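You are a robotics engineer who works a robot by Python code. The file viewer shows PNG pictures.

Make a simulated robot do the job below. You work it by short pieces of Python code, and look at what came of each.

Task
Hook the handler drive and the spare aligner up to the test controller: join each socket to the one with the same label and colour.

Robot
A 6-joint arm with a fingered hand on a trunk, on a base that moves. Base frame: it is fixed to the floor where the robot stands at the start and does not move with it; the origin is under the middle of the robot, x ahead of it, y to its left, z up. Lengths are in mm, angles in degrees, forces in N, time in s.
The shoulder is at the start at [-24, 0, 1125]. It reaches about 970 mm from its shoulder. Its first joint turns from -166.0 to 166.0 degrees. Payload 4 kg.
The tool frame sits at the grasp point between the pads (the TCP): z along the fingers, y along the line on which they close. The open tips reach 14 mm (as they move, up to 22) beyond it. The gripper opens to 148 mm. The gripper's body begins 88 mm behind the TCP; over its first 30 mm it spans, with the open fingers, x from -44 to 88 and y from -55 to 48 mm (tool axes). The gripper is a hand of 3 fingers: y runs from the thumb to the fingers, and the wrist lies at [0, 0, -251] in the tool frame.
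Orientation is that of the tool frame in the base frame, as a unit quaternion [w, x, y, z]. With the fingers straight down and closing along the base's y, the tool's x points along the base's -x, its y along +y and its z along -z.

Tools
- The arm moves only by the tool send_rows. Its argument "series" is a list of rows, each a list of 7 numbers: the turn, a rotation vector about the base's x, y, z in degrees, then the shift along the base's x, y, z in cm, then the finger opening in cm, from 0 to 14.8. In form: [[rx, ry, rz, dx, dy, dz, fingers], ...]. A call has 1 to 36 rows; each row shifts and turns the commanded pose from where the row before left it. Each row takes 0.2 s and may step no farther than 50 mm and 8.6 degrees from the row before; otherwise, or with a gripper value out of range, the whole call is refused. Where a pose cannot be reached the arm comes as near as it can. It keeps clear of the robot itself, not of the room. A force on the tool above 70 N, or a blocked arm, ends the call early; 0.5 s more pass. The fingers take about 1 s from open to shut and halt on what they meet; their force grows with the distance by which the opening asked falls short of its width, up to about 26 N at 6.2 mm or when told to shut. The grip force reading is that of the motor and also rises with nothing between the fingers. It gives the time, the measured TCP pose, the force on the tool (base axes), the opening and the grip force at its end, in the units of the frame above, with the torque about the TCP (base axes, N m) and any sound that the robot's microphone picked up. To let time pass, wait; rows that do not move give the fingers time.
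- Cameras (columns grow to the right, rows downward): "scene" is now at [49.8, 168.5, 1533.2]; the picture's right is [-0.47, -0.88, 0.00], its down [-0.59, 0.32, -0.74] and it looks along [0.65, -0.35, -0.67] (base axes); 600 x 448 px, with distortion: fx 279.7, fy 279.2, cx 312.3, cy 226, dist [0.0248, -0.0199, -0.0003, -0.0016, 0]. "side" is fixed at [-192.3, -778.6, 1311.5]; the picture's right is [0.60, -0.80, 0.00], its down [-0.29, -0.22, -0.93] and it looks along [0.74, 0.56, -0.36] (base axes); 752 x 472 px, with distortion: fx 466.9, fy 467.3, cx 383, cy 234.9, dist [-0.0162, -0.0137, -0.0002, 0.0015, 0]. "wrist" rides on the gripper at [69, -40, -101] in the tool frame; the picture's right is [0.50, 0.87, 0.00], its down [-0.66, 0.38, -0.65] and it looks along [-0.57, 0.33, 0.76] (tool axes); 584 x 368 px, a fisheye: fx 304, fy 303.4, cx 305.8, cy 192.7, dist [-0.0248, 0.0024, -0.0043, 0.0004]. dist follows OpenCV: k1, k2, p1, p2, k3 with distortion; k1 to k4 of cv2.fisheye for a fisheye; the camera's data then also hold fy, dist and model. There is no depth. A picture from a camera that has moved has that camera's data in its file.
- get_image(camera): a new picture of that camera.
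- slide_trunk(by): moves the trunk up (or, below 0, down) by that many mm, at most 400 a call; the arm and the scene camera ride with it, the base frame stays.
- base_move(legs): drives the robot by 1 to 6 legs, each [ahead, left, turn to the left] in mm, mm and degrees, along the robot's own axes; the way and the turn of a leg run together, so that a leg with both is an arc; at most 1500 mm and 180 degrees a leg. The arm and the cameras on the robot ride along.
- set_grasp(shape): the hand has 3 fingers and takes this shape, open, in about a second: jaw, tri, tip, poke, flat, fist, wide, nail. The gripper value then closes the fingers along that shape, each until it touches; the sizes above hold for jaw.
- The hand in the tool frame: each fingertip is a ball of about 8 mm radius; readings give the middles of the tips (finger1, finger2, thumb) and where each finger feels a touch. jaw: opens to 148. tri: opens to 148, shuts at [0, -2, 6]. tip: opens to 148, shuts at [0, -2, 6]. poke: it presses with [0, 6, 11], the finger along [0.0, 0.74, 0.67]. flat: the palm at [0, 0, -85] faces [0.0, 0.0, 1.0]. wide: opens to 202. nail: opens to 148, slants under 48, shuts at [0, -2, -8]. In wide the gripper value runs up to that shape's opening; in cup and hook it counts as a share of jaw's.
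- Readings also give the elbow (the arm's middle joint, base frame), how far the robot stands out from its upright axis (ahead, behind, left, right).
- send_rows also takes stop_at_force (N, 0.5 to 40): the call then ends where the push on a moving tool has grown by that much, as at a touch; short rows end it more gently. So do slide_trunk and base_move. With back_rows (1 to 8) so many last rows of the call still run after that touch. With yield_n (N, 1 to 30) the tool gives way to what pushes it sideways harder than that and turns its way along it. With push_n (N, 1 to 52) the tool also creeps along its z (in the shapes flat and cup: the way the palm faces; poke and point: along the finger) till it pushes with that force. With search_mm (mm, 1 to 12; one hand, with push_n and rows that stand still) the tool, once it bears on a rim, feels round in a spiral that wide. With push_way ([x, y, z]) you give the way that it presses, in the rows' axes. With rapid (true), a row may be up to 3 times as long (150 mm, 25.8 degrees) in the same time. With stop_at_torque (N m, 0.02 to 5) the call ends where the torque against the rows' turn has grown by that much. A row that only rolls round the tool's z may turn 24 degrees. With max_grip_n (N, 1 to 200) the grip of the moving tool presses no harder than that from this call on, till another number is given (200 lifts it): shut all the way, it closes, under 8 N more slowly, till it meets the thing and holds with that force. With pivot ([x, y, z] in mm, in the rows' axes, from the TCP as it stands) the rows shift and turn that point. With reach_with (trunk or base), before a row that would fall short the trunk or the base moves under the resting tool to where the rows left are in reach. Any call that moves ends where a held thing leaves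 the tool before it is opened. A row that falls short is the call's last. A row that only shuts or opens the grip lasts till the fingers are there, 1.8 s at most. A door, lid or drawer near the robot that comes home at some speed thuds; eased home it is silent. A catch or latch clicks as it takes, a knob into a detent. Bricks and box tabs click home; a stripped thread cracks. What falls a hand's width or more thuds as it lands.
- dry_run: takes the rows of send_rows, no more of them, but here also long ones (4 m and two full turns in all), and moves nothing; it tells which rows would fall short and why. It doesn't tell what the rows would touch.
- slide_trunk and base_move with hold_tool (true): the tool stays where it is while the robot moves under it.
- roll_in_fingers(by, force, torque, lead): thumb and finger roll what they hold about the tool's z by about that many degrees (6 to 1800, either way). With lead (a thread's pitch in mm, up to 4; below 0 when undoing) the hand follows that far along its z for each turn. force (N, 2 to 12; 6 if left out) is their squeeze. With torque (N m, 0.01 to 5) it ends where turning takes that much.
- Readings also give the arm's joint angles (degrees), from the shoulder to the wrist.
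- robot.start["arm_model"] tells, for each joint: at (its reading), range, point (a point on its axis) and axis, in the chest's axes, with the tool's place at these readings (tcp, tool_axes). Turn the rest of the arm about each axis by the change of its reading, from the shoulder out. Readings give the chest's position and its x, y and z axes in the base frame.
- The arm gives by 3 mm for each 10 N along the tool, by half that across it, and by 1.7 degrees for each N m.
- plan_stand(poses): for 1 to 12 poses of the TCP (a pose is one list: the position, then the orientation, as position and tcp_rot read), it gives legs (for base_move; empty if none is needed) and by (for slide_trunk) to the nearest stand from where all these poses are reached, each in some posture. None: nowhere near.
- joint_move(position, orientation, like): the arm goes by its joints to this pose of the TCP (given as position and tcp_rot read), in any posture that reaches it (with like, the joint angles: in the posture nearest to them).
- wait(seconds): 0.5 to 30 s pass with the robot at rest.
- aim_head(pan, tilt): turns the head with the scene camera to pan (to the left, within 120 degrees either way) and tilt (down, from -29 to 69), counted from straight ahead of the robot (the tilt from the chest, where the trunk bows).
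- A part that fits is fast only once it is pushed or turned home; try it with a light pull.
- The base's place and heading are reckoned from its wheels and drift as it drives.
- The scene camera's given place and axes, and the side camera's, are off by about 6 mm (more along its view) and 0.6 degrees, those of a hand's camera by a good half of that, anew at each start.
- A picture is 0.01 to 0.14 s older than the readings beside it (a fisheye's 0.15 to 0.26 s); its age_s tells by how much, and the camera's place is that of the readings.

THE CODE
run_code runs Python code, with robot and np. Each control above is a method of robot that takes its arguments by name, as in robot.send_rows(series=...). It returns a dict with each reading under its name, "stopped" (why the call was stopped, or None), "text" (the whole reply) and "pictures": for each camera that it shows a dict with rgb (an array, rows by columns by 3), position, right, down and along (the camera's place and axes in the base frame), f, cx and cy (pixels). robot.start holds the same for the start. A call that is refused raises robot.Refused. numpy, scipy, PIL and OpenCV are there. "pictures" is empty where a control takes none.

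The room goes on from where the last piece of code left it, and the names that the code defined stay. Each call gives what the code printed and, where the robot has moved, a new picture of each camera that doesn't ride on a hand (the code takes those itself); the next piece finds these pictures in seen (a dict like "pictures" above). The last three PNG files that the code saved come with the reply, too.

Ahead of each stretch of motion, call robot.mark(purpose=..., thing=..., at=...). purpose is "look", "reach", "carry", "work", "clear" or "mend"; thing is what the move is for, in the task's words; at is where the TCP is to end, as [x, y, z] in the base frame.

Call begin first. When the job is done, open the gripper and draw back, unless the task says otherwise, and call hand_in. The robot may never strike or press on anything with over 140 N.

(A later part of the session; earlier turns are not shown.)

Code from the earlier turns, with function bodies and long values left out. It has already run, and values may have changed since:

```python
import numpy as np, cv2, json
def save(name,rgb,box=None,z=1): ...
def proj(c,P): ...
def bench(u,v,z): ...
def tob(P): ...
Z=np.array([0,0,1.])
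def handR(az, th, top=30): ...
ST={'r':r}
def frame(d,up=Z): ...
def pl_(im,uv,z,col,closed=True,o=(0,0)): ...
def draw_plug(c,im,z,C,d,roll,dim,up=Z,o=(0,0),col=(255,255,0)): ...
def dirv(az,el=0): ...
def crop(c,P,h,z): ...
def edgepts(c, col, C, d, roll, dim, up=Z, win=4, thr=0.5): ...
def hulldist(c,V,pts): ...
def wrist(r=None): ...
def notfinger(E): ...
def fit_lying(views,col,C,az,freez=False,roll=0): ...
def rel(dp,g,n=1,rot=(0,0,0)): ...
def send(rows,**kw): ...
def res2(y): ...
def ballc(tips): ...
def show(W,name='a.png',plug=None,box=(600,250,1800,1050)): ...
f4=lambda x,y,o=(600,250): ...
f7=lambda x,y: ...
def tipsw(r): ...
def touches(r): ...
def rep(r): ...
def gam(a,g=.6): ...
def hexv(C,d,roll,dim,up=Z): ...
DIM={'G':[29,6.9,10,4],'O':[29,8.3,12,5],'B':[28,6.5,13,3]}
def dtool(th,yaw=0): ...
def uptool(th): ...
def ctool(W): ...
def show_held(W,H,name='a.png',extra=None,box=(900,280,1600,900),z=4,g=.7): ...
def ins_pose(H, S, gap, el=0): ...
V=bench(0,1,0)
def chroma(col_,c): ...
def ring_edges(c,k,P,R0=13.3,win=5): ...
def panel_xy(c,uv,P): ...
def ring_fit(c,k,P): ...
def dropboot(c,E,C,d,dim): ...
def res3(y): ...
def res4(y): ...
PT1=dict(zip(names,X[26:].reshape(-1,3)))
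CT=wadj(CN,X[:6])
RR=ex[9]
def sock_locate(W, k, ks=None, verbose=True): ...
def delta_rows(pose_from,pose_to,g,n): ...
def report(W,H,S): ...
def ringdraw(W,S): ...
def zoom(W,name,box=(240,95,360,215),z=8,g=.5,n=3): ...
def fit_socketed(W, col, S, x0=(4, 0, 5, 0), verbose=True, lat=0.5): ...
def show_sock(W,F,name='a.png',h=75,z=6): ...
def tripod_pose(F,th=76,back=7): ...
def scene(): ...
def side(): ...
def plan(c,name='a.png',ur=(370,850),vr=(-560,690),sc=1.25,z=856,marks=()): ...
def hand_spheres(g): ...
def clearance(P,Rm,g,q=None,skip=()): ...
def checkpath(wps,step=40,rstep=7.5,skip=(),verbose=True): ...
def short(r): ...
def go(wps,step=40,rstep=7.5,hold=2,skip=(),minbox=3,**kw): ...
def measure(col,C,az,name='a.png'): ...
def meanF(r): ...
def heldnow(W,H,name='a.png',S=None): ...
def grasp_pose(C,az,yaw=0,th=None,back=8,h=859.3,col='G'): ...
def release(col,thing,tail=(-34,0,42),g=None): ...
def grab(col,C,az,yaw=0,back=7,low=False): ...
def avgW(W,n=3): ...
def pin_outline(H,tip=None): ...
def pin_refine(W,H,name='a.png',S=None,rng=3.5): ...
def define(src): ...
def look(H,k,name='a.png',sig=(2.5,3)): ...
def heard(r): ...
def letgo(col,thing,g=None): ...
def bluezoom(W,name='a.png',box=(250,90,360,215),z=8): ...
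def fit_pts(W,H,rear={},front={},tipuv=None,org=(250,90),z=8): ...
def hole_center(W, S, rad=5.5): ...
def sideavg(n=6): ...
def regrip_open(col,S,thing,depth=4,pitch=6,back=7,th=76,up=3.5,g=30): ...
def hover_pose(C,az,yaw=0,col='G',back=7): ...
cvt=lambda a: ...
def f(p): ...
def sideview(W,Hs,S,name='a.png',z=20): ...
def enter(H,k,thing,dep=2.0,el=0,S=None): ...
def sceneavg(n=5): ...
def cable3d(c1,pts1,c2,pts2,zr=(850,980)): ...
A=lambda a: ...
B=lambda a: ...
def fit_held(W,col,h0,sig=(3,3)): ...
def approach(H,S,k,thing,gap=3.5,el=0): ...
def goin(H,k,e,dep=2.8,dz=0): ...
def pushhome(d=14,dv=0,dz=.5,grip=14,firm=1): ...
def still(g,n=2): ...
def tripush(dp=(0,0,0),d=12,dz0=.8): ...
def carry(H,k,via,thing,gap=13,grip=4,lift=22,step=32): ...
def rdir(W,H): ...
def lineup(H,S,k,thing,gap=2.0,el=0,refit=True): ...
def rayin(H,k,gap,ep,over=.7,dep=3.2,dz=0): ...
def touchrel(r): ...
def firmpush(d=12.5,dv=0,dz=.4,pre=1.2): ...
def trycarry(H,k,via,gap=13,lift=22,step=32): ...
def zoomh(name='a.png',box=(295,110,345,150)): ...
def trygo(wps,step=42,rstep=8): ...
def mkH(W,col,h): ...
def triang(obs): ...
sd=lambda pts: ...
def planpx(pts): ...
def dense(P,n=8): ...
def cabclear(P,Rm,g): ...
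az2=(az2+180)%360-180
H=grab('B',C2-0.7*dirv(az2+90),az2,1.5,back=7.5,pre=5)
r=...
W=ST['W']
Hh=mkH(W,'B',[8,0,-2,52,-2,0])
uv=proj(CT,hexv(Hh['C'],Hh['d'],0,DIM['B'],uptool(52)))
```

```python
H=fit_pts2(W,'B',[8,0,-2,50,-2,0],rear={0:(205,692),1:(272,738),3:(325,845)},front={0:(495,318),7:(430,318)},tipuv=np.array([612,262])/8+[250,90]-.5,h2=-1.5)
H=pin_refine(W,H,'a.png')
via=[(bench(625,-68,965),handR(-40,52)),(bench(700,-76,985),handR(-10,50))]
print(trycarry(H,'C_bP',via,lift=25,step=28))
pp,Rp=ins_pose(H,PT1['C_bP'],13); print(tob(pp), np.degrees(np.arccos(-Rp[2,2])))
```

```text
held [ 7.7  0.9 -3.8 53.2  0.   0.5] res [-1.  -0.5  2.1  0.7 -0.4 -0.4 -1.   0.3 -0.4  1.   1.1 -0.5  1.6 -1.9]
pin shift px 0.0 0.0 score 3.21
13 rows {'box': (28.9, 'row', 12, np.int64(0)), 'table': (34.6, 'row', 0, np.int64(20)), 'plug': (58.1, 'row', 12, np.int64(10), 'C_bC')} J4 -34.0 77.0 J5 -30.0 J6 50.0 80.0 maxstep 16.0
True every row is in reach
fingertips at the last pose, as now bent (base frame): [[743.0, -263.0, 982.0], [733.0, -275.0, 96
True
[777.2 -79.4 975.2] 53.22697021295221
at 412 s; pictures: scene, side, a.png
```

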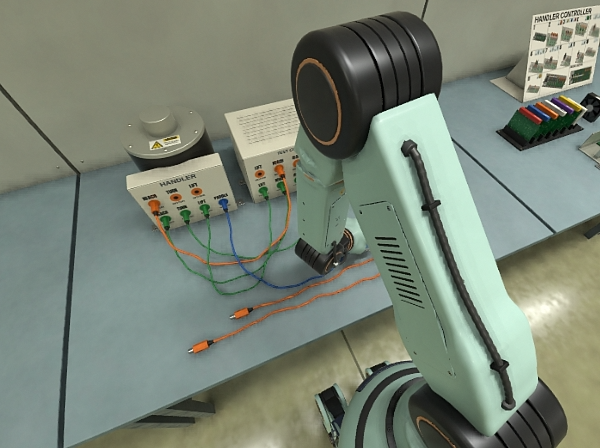

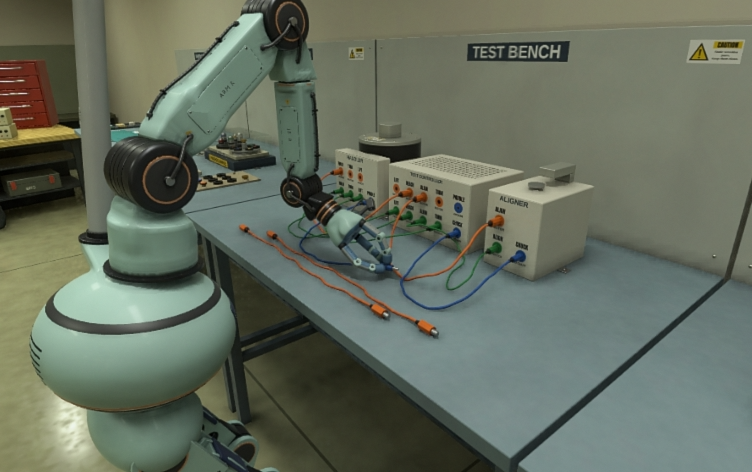

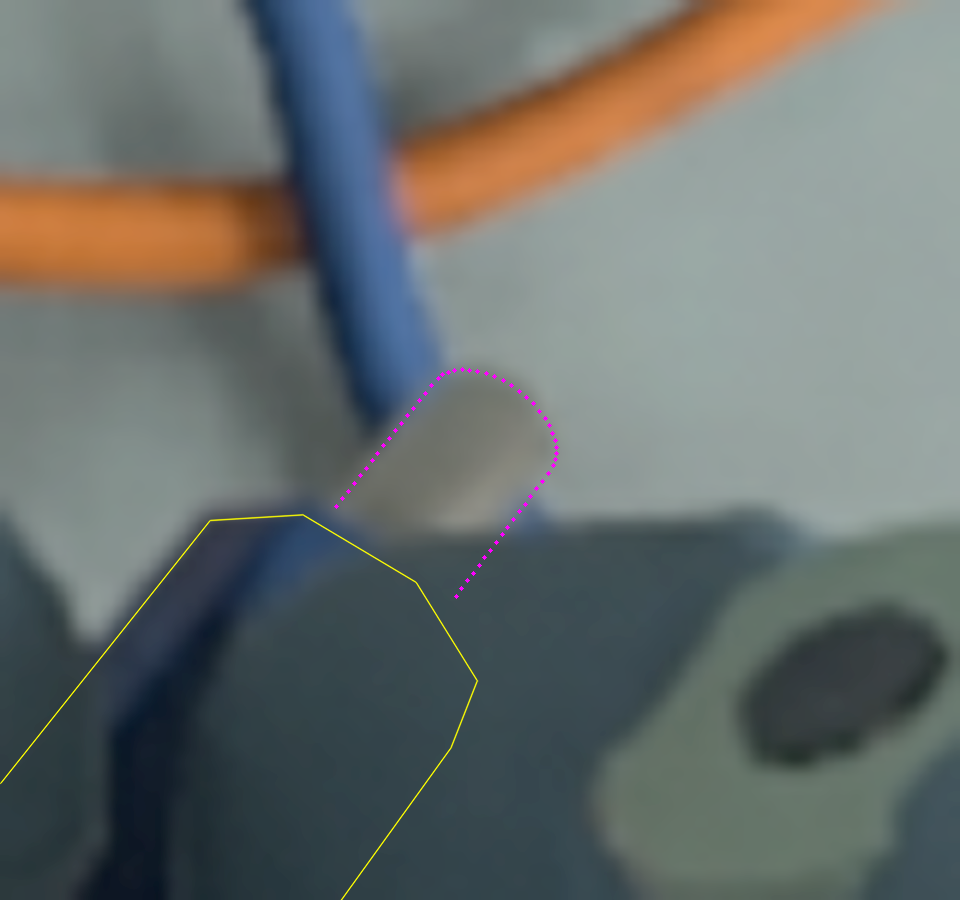

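```python
H0=dict(H)
via=[(bench(625,-68,965),handR(-40,53)),(bench(700,-76,982),handR(-10,53))]
Hx,S=carry(H,'C_bP',via,'blue PADDLE plug',gap=13,grip=3.5,lift=25,step=27)
W=ST['W']; bluezoom(W,'b.png')
```

```text
13 rows {'box': (28.9, 'row', 12, np.int64(0)), 'table': (34.1, 'row', 0, np.int64(20)), 'plug': (58.1, 'row', 12, np.int64(10), 'C_bC')} J4 -34.0 77.0 J5 -31.0 J6 51.0 80.0 maxstep 14.0
JOINT WARNING
 [[-10.2  32.  137.2  76.8 -55.4  55.3   0.    3.3]
 [ -9.4  27.4 140.   73.2 -54.2  53.3   0.    4.6]
 [ -7.5  23.  143.1  65.5 -52.1  52.    0.    7.7]
 [ -4.9  19.3 144.8  57.2 -49.3  50.7   0.    8.3]
 [ -1.5  16.7 145.8  47.3 -46.1  50.8   0.    9.9]
 [  2.5  15.4 146.1  35.8 -43.7  52.4   0.   11.6]
 [  6.9  14.8 145.1  23.1 -41.   54.9   0.   12.7]
 [ 11.3  15.  142.9   9.4 -38.4  58.9   0.   13.7]
 [ 15.2  16.1 139.7  -5.  -36.3  64.3   0.   14.4]
 [ 17.7  18.  135.5 -16.9 -34.9  69.6   0.   11.9]
 [ 18.9  20.5 130.2 -26.4 -33.3  74.9   0.    9.6]
 [ 19.3  23.  124.9 -33.8 -31.8  79.7   0.    7.3]
 [ 18.7  24.4 122.8 -33.6 -31.1  80.    0.    2.1]]
Traceback (most recent call last):
  File "code262", line 3, in <module>
    Hx,S=carry(H,'C_bP',via,'blue PADDLE plug',gap=13,grip=3.5,lift=25,step=27)
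         ~~~~~^^^^^^^^^^^^^^^^^^^^^^^^^^^^^^^^^^^^^^^^^^^^^^^^^^^^^^^^^^^^^^^^^
  File "code152", line 4, in carry
    r=go([(p0+Z*lift,R0,g)]+[(P,Rm,g) for P,Rm in via]+[(pp-U*18+Z*4,Rp,g),(pp,Rp,g)],step=step,rstep=7,max_grip_n=grip); rep(r)
  File "code55", line 9, in go
    if not simq(poses) or w['box'][0]<minbox or w['plug'][0]<0 or w['table'][0]<-4: raise RuntimeError('path check')
                                                                                    ^^^^^^^^^^^^^^^^^^^^^^^^^^^^^^^^
RuntimeError: path check
at 412 s; pictures: none, as the robot has not moved
```

```python
via=[(bench(636,-70,958),handR(-42,52)),(bench(708,-77,980),handR(-12,52))]
assert trycarry(H,'C_bP',via,lift=22,step=27)
Hx,S=carry(H,'C_bP',via,'blue PADDLE plug',gap=13,grip=3.5,lift=22,step=27)
W=ST['W']; bluezoom(W,'b.png')
```

```text
12 rows {'box': (28.9, 'row', 11, np.int64(0)), 'table': (34.3, 'row', 0, np.int64(20)), 'plug': (58.1, 'row', 11, np.int64(10), 'C_bC')} J4 -34.0 77.0 J5 -31.0 J6 49.0 80.0 maxstep 15.0
True every row is in reach
fingertips at the last pose, as now bent (base frame): [[742.0, -263.0, 981.0], [733.0, -275.0, 96
12 rows {'box': (28.9, 'row', 11, np.int64(0)), 'table': (34.3, 'row', 0, np.int64(20)), 'plug': (58.1, 'row', 11, np.int64(10), 'C_bC')} J4 -34.0 77.0 J5 -31.0 J6 49.0 80.0 maxstep 15.0
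t 415.2 TCP [776.2 -75.8 975.6] F [0.4 0.7 0.4] gap 10.6 grip 3.1 ['mean force: [0.17, -0.12, 0.14]'] 
  tips [[783.8, -75.3, 980.2], [776.5, -89.0, 966.1], [777.0, -65.2, 966.8]] touch rel [None, [0.3, 5.2, -0.2], [-0.0, -5.5, 0.5]]
rings [('C_bP', 21), ('C_oT', 29), ('C_gT', 45)] shift [-1.8  1.3  0.9] socket [825.1 -79.1 964. ]
held [ 8.3 -0.  -2.6 48.6 -2.2 10.5] n 32 res [0.4 0.4 0.4]
tip-socket [-12.3   0.5   2.8] axis [57.1 -2.3  4.5]
pin shift px 0.0 0.5 score 2.53
tip-socket [-12.5   0.4   2.8] axis [57.1 -2.3  4.5]
at 415 s; pictures: scene, side, a.png, c.png, b.png
```

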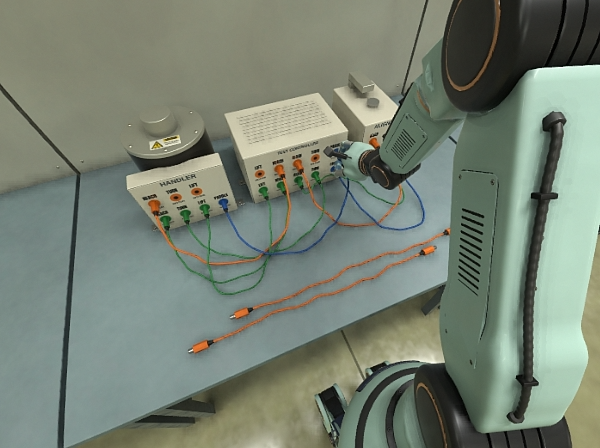

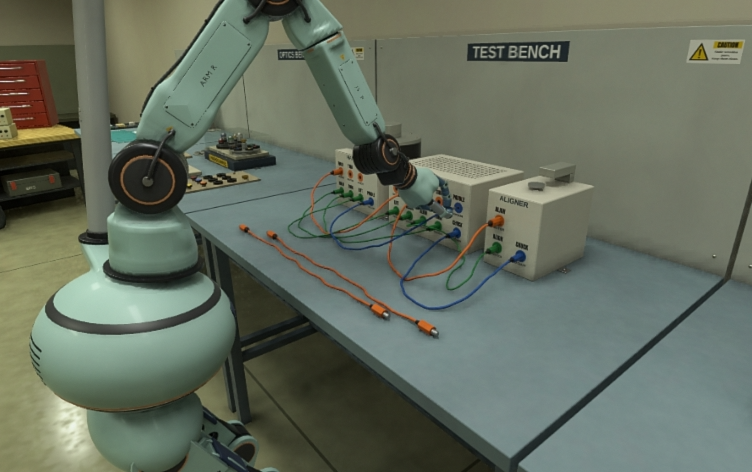

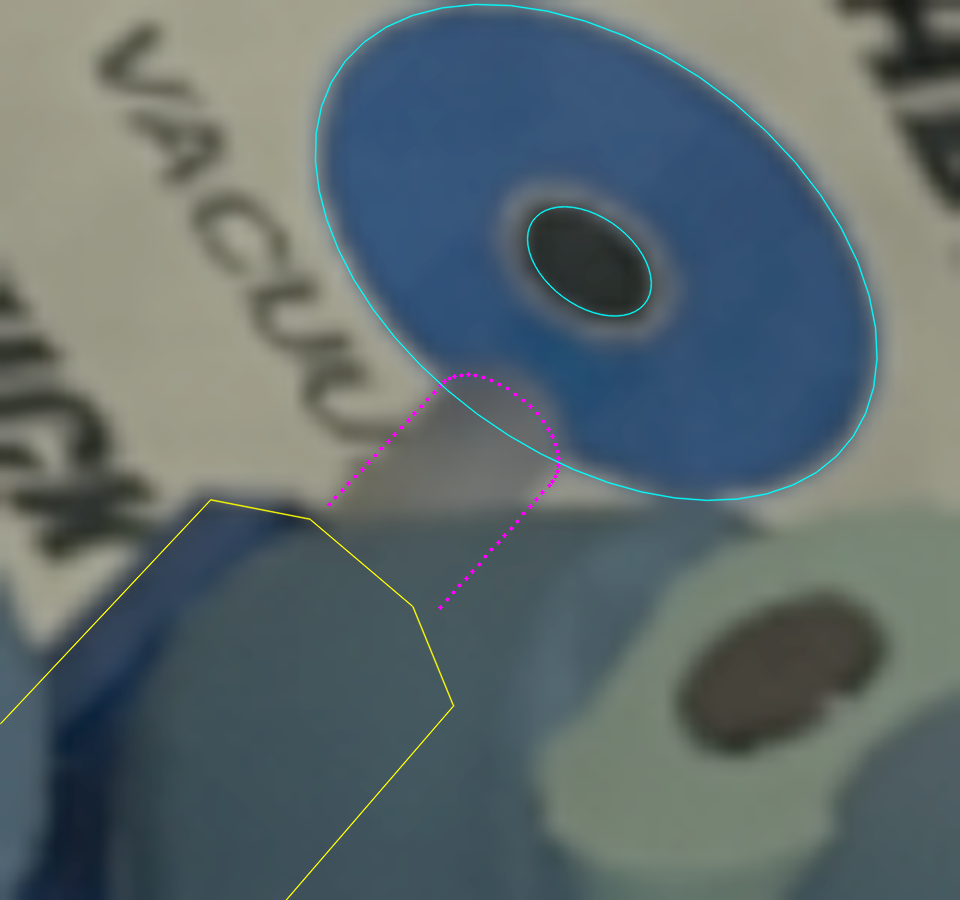

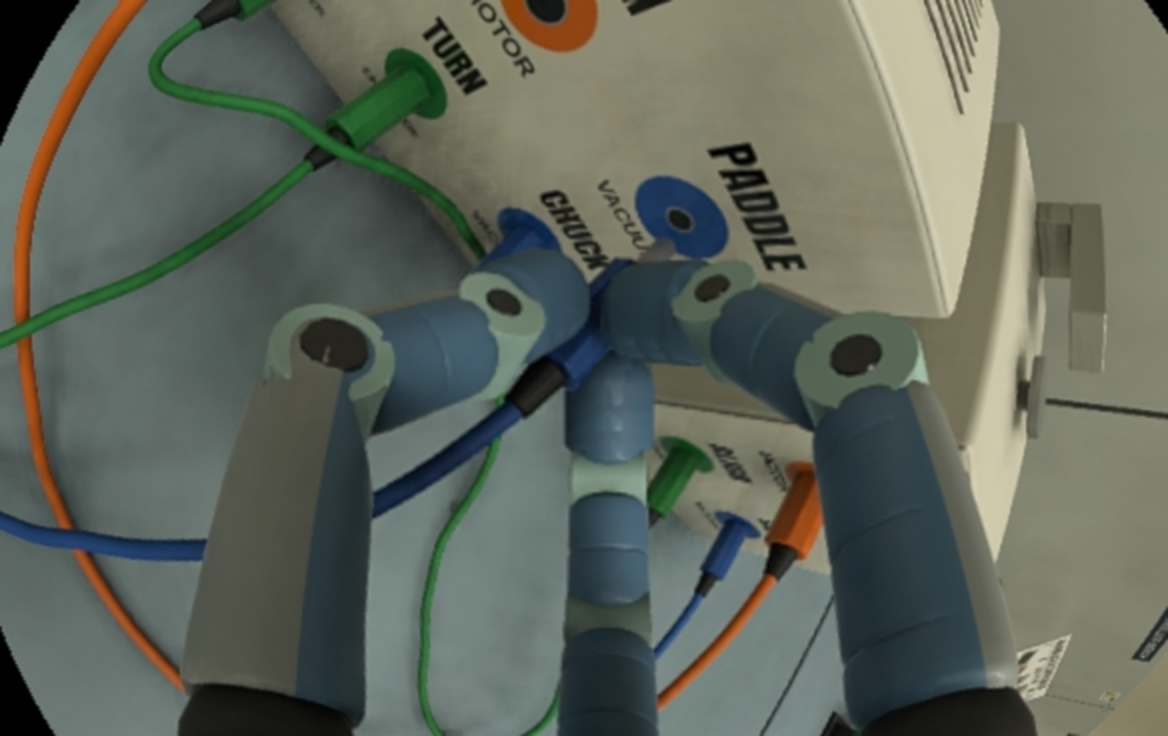

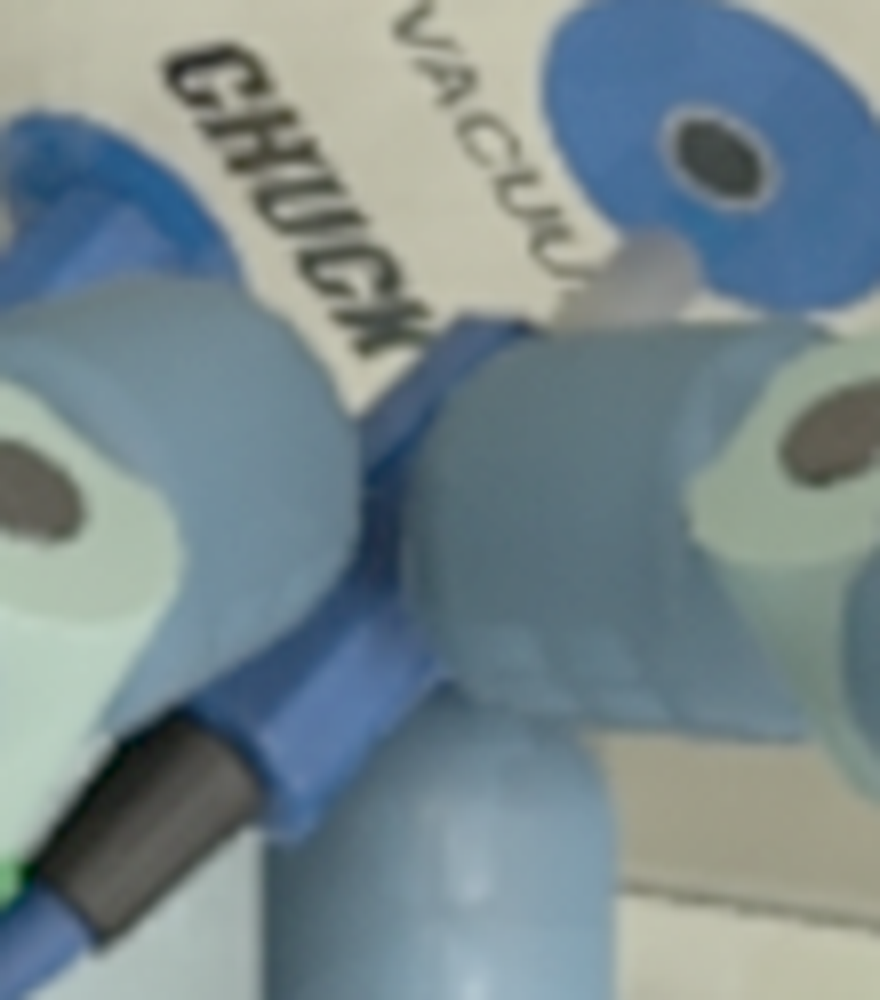

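```python
tipuv=proj(CT,Hx['tip'])[0]; print((tipuv+.5-[250,90])*8)
H=fit_pts2(W,'B',[8,0,-2,48,-2,0],rear={0:(190,698),1:(256,738),3:(303,842)},front={0:(528,320),7:(462,316)},tipuv=tipuv,h2=-2.5)
S=fixS(W,sock_locate(W,'C_bP')); Sh,rh=hole_center(W,S); print(tob(S),tob(Sh),rh)
H=pin_refine(W,H,'a.png',S=Sh); report(W,H,Sh)
im=gam(np.clip(W['rgb'].astype(float)*1.25,0,255),.6); im=cv2.resize(im.astype(np.uint8)[90:215,250:360],None,fx=8,fy=8,interpolation=cv2.INTER_CUBIC)
uv=proj(CT,hexv(H['C'],H['d'],H['h'][5],DIM['B'],uptool(52))); q=((uv+.5-[250,90])*8).astype(int)
for i in range(8):
    cv2.line(im,tuple(q[i].tolist()),tuple(q[(i+1)%8].tolist()),(255,255,0),1); cv2.line(im,tuple(q[i].tolist()),tuple(q[i+8].tolist()),(255,255,0),1); cv2.line(im,tuple(q[8+i].tolist()),tuple(q[8+(i+1)%8].tolist()),(255,255,0),1)
save('b.png',im)
```

```text
[659.2 272.9]
held [ 8.3  0.5 -3.2 47.1 -1.5  2.8] res [-0.5 -2.5  1.5  1.7 -0.2 -0.  -1.4  1.4 -0.1  1.2  0.9 -1.3  0.9 -0.6]
rings [('C_bP', 21), ('C_oT', 29), ('C_gT', 45)] shift [-1.8  1.3  0.9] socket [825.1 -79.1 964. ]
[826.3 -79.9 962.9] [826.3 -80.  962.7] 3.315227429556321
pin shift px -0.5 0.75 score 2.46
tip-socket [-13.8   1.3   4.2] axis [57.  -1.6  6. ]
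at 415 s; pictures: a.png, b.png
```

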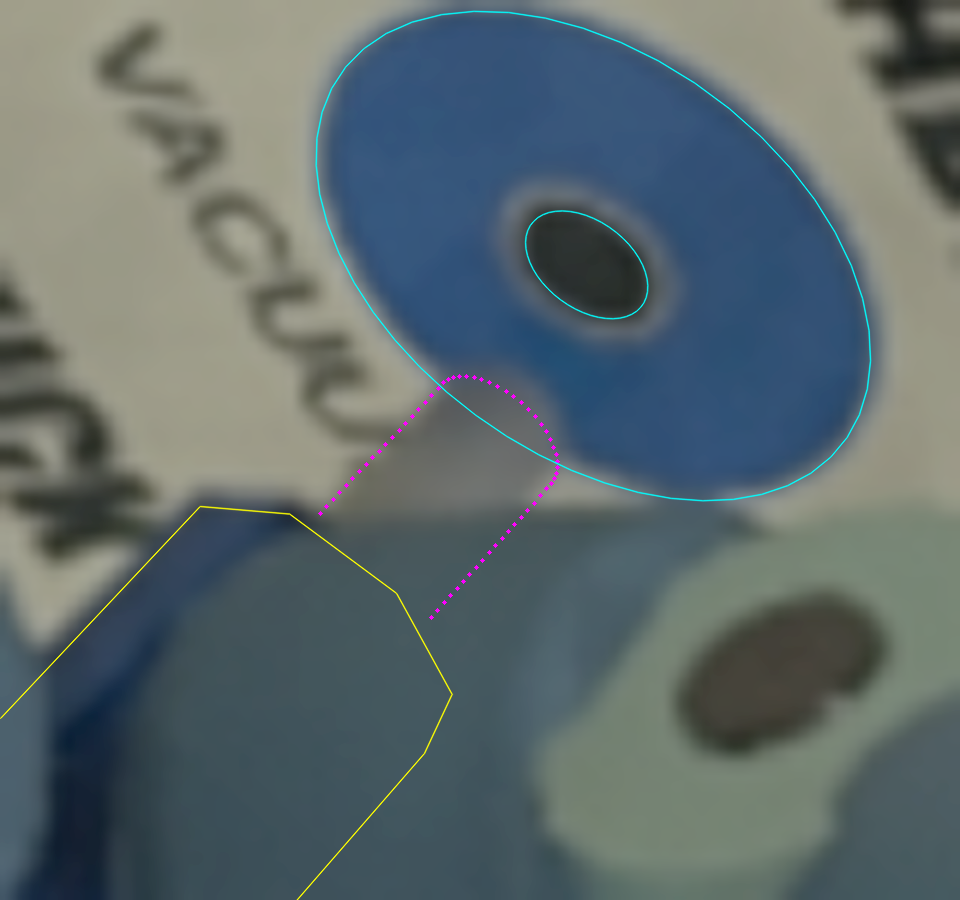

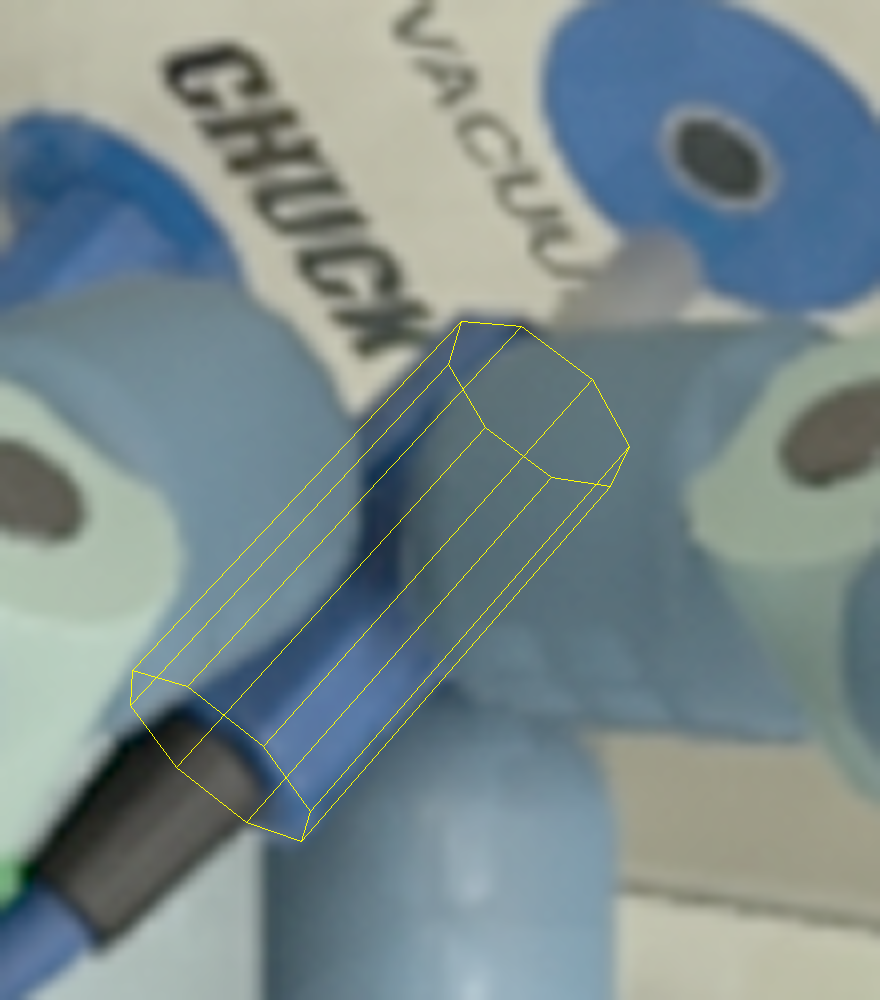

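```python
Hm=mkH(W,'B',H['h']); Hm['tip']=(Hm['tip']+H['tip'])/2
H,S,e=approach2(Hm,sock_locate(W,'C_bP'),'C_bP','blue PADDLE plug',gap=5.5,el=1.5)
W=ST['W']; Sh,rh=hole_center(W,S); print(tob(Sh-S),rh); sideview(W,[H],S,'c.png')
```

```text
rings [('C_bP', 21), ('C_oT', 29), ('C_gT', 45)] shift [-1.8  1.3  0.9] socket [825.1 -79.1 964. ]
t 416.2 TCP [784.1 -79.3 976.2] F [ 0.  -0.2 -0.8] gap 10.6 grip 3.0 ['mean force: [0.34, 0.55, -0.54]'] 
  tips [[792.0, -78.6, 980.2], [784.1, -92.4, 966.6], [783.9, -68.6, 967.5]] touch rel [None, [0.6, 6.4, 1.0], [-0.1, -5.3, 0.2]]
rings [('C_oT', 29), ('C_gT', 31)] shift [-1.6  0.5  2.3] socket [825.3 -79.9 965.4]
pin shift px 0.75 -0.5 score 1.17
tip-socket [-6.   0.4  0.1] axis [57.3  0.2  1.6]
tip-socket [-5.6  0.4  0.3] axis [57.3  0.2  1.6]
err [-4.9 -0.2 -0.6]
[-0.   0.1 -0.6] 3.328873305811161
at 416 s; pictures: scene, side, a.png, b.png, c.png
```

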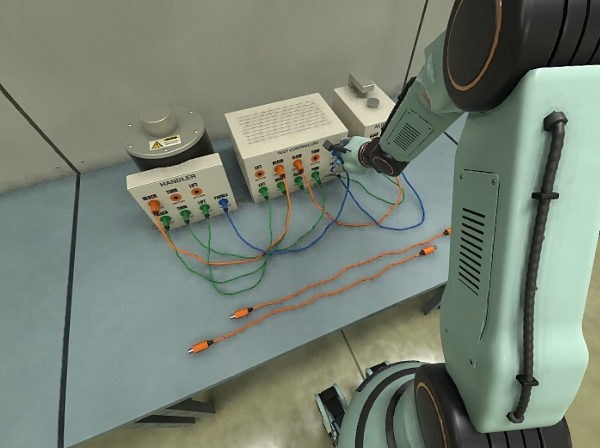

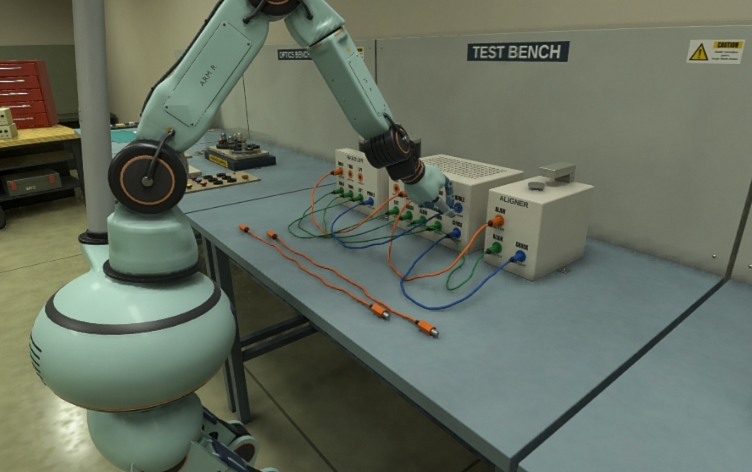

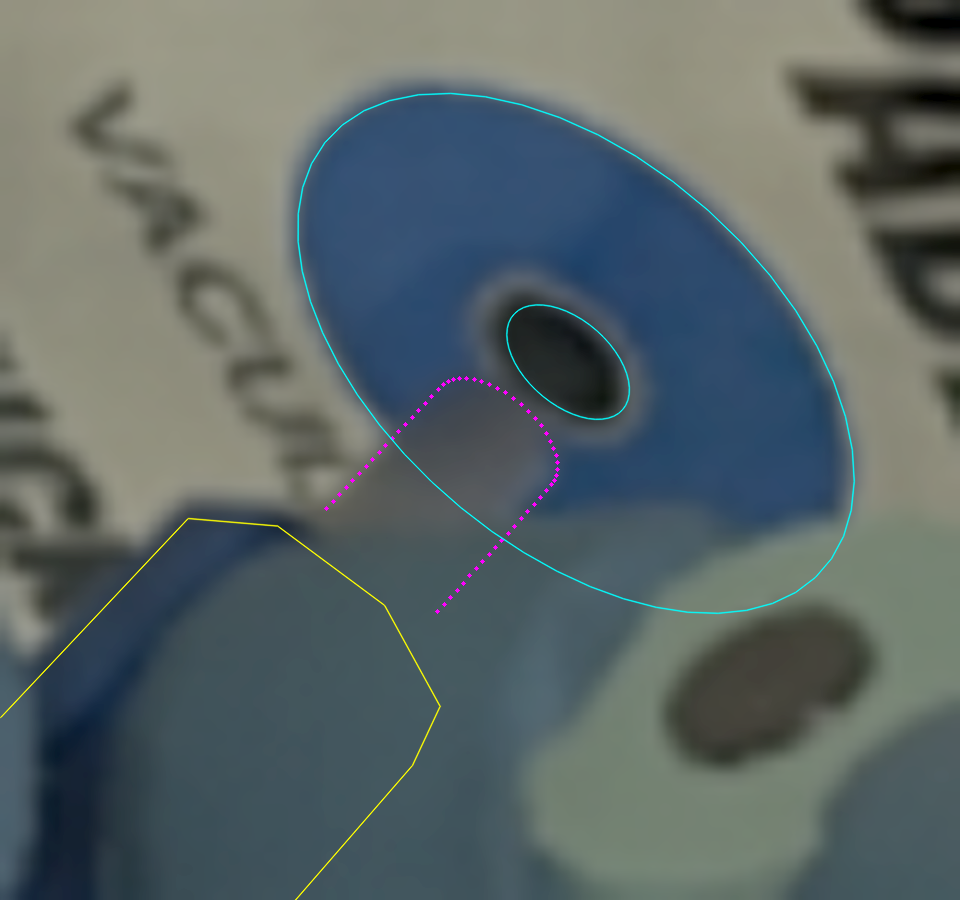

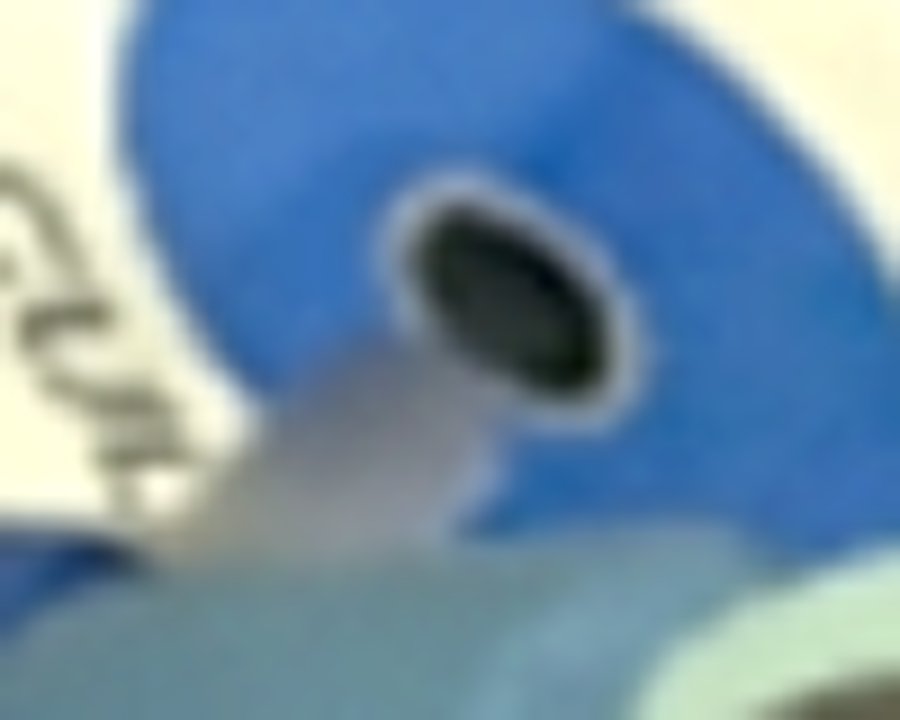

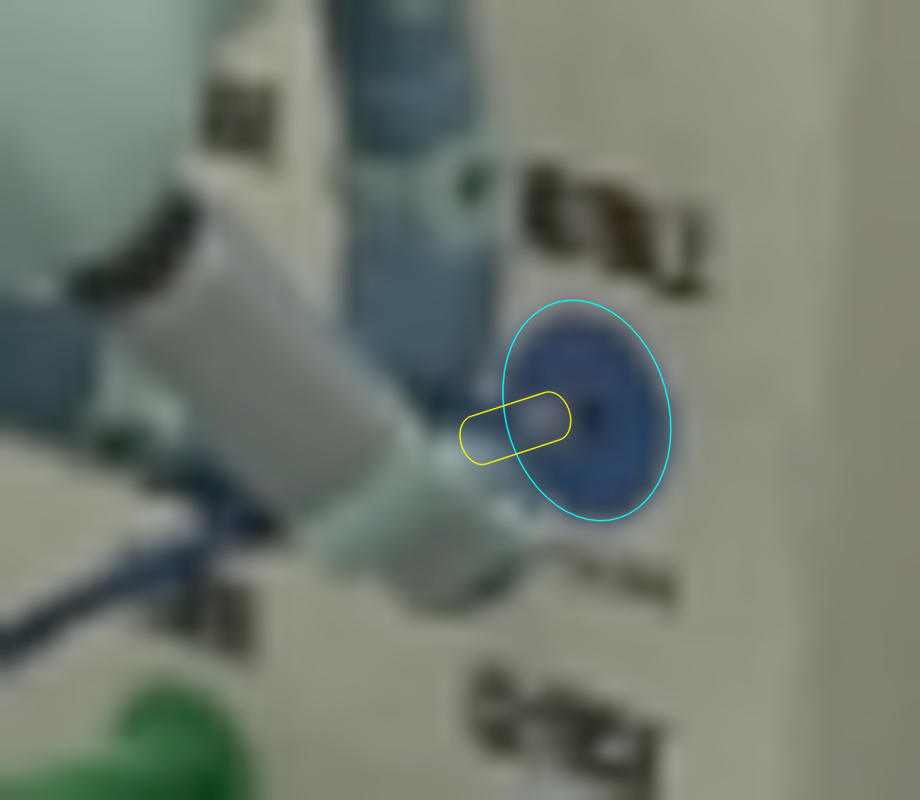

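```python
e=np.array([-5.1,-0.35,-0.2])
S=slidein2(Hm,'C_bP',e,pre=1.2,over=1.0,dep=3.4)
bluezoom(ST['W'],'c.png')
```

```text
t 417.9 TCP [791.8 -80.1 975. ] F [-5.8  0.4 -0.4] gap 11.3 grip 3.3 ['mean force: [-5.37, 1.91, -0.2]'] 
  tips [[799.7, -79.4, 979.0], [791.8, -92.6, 965.3], [790.8, -67.7, 965.6]] touch rel [[5.1, 1.8, -7.4], [-1.2, 6.2, -0.8], [0.9, -6.0, 0.6]]
F [-5.7  0.6 -0.2] ray [ 1.  -0.8 -1.2]
rings [('C_oT', 32), ('C_gT', 32)] shift [-0.5  0.6  1.3] socket [826.4 -79.8 964.5]
tip-socket [ 0.4 -0.7  0. ] axis [57.3  0.2  1.6]
at 418 s; pictures: scene, side, a.png, b.png, c.png
```

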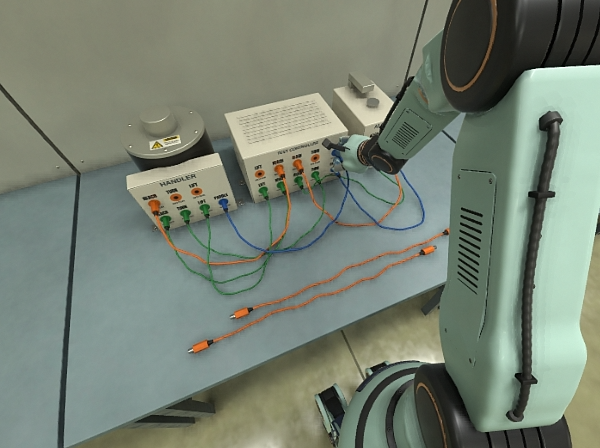

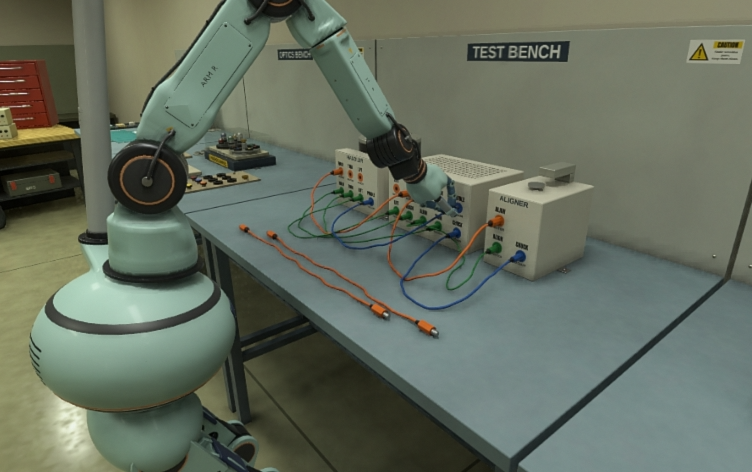

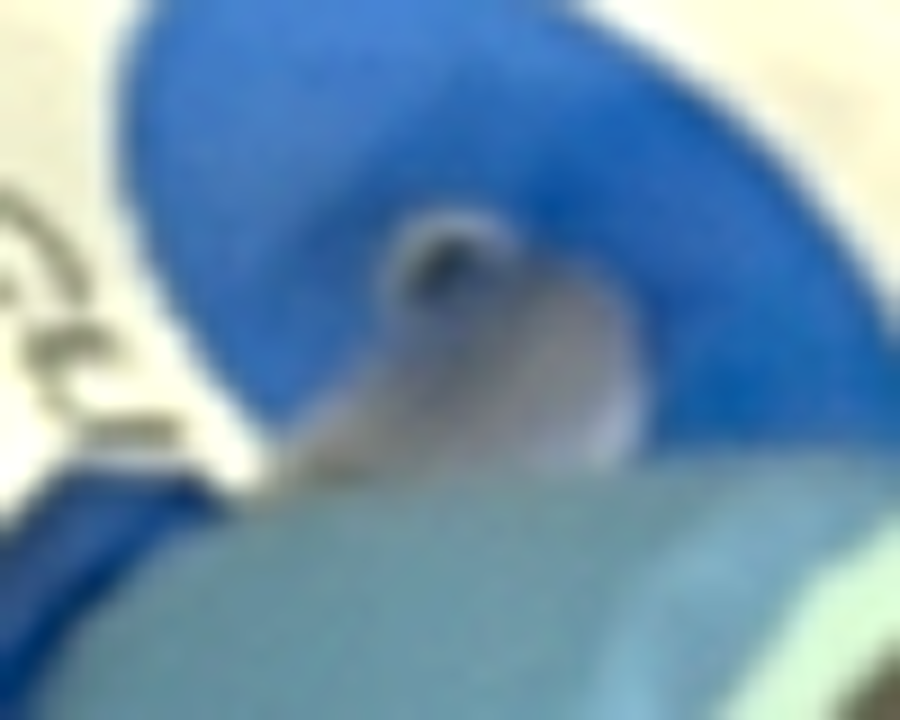

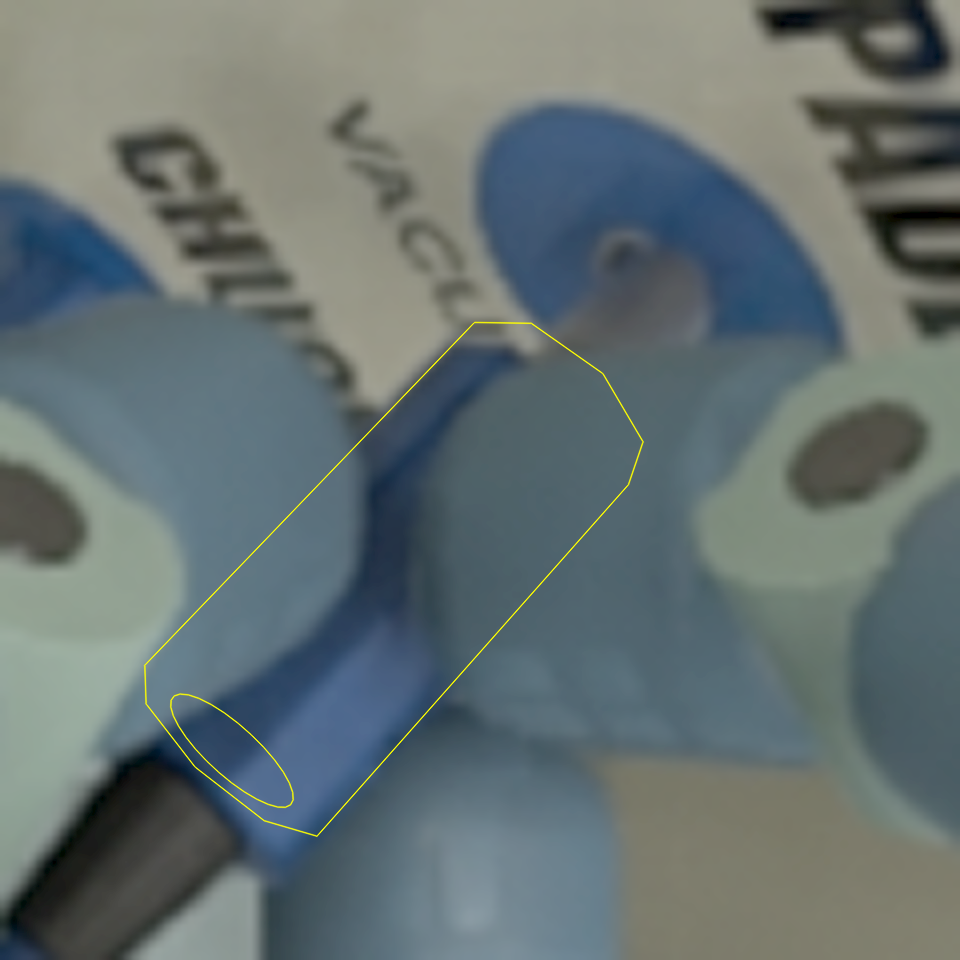

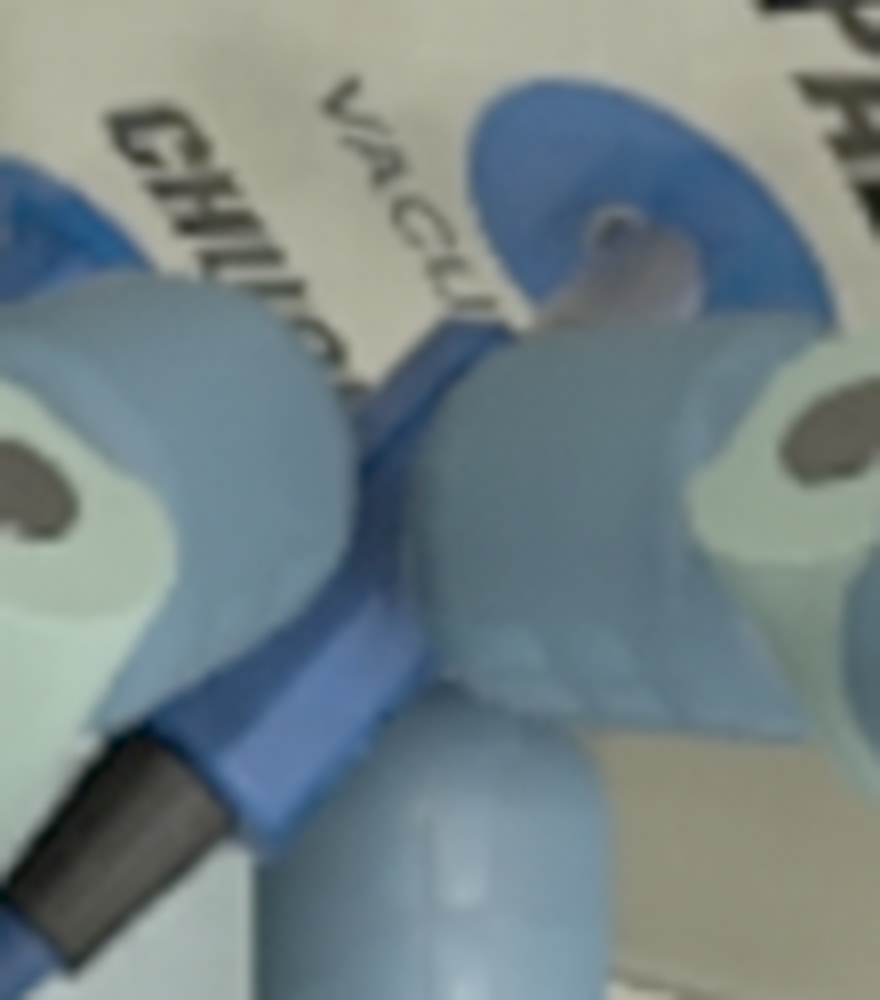

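```python
W=avgW(wrist(),6); ST['W']=W
def panelview(W,S,name='a.png',rad=9,sc=50,marks=()):
    g=np.arange(-rad,rad,1/sc); a,b=np.meshgrid(-g,-g); P=S+a.ravel()[:,None]*V+b.ravel()[:,None]*Z; uv=proj(W,P).astype(np.float32)
    im=cv2.remap(W['rgb'].astype(np.float32),uv[:,0].reshape(a.shape),uv[:,1].reshape(a.shape),cv2.INTER_CUBIC); im=(np.clip((im-im.min())/(np.percentile(im,99)-im.min()),0,1)**.8*255).astype(np.uint8)
    for t in range(-rad+1,rad): x=int((rad-t)*sc); cv2.line(im,(x,0),(x,8),(255,255,0),1); cv2.putText(im,str(t),(x-8,22),0,.45,(255,255,0),1); cv2.line(im,(0,x),(8,x),(255,255,0),1); cv2.putText(im,str(t),(10,x+4),0,.45,(255,255,0),1)
    for (v_,z_,r_) in marks: cv2.circle(im,(int((rad-v_)*sc),int((rad-z_)*sc)),int(r_*sc),(255,0,255),1,cv2.LINE_AA)
    save(name,im)
panelview(W,S,'a.png',rad=13,sc=36,marks=[(0,0,RR),(0,0,3.3)])
print(RR)
```

```text
13.607499460410285
at 418 s; pictures: a.png
```

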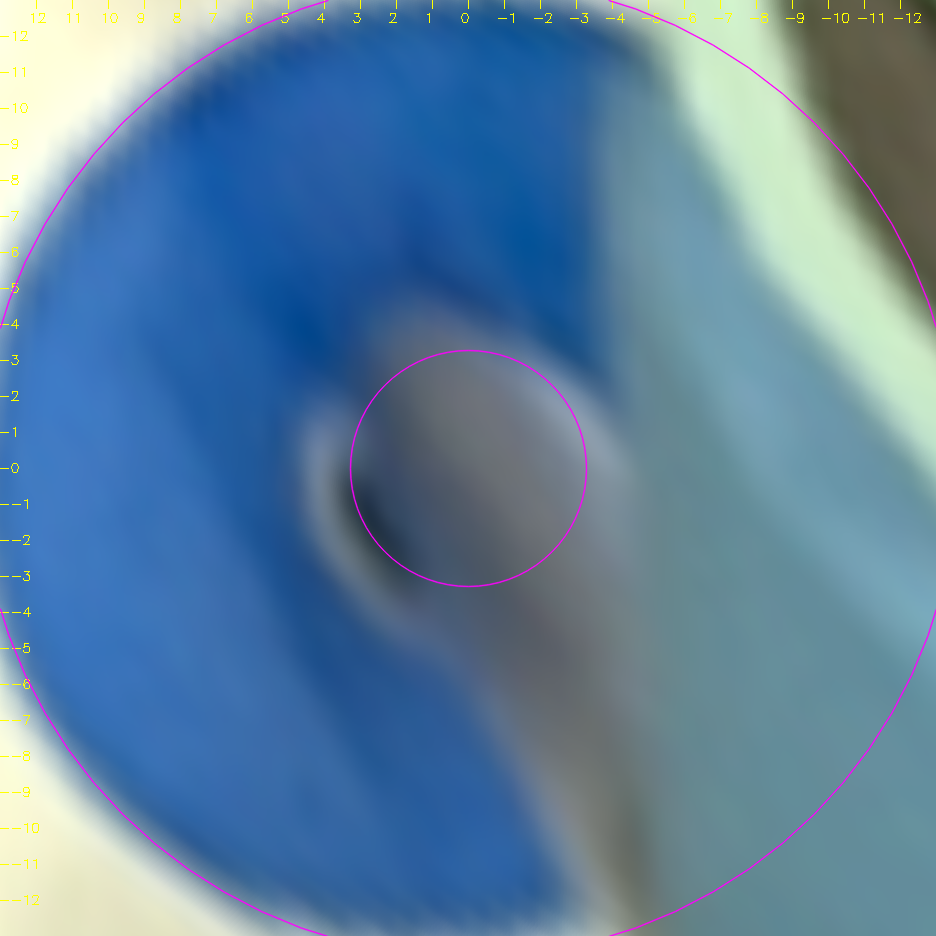

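```python
r=send(rel(bench(-2.6,0,0),7,1)+rel(bench(0,.5,-1.6),7,1)+still(7,2)); rep(r); print(tob(meanF(r)))
W=avgW(wrist(),6); S=fixS(W,sock_locate(W,'C_bP')); ST.update(W=W,S=S); report(W,Hm,S)
panelview(W,S,'a.png',rad=13,sc=36,marks=[(0,0,RR),(0,0,3.3)]); bluezoom(W,'b.png'); sideview(W,[Hm],S,'c.png')
```

```text
t 418.8 TCP [791.2 -78.3 975.1] F [-0.9 -0.4 -0.4] gap 11.2 grip 3.7 ['mean force: [-0.31, -0.12, -0.78]'] 
  tips [[799.1, -77.6, 979.1], [791.5, -90.9, 965.4], [791.1, -66.7, 966.4]] touch rel [None, [0.8, 5.4, 0.9], [0.2, -6.4, -1.1]]
[-0.3 -0.2 -0.8]
rings [('C_oT', 31), ('C_gT', 28)] shift [-1.2  2.   1.4] socket [825.7 -78.4 964.6]
tip-socket [ 0.2 -0.5 -0.4] axis [57.3  0.3  1.6]
at 419 s; pictures: scene, side, a.png, b.png, c.png
```

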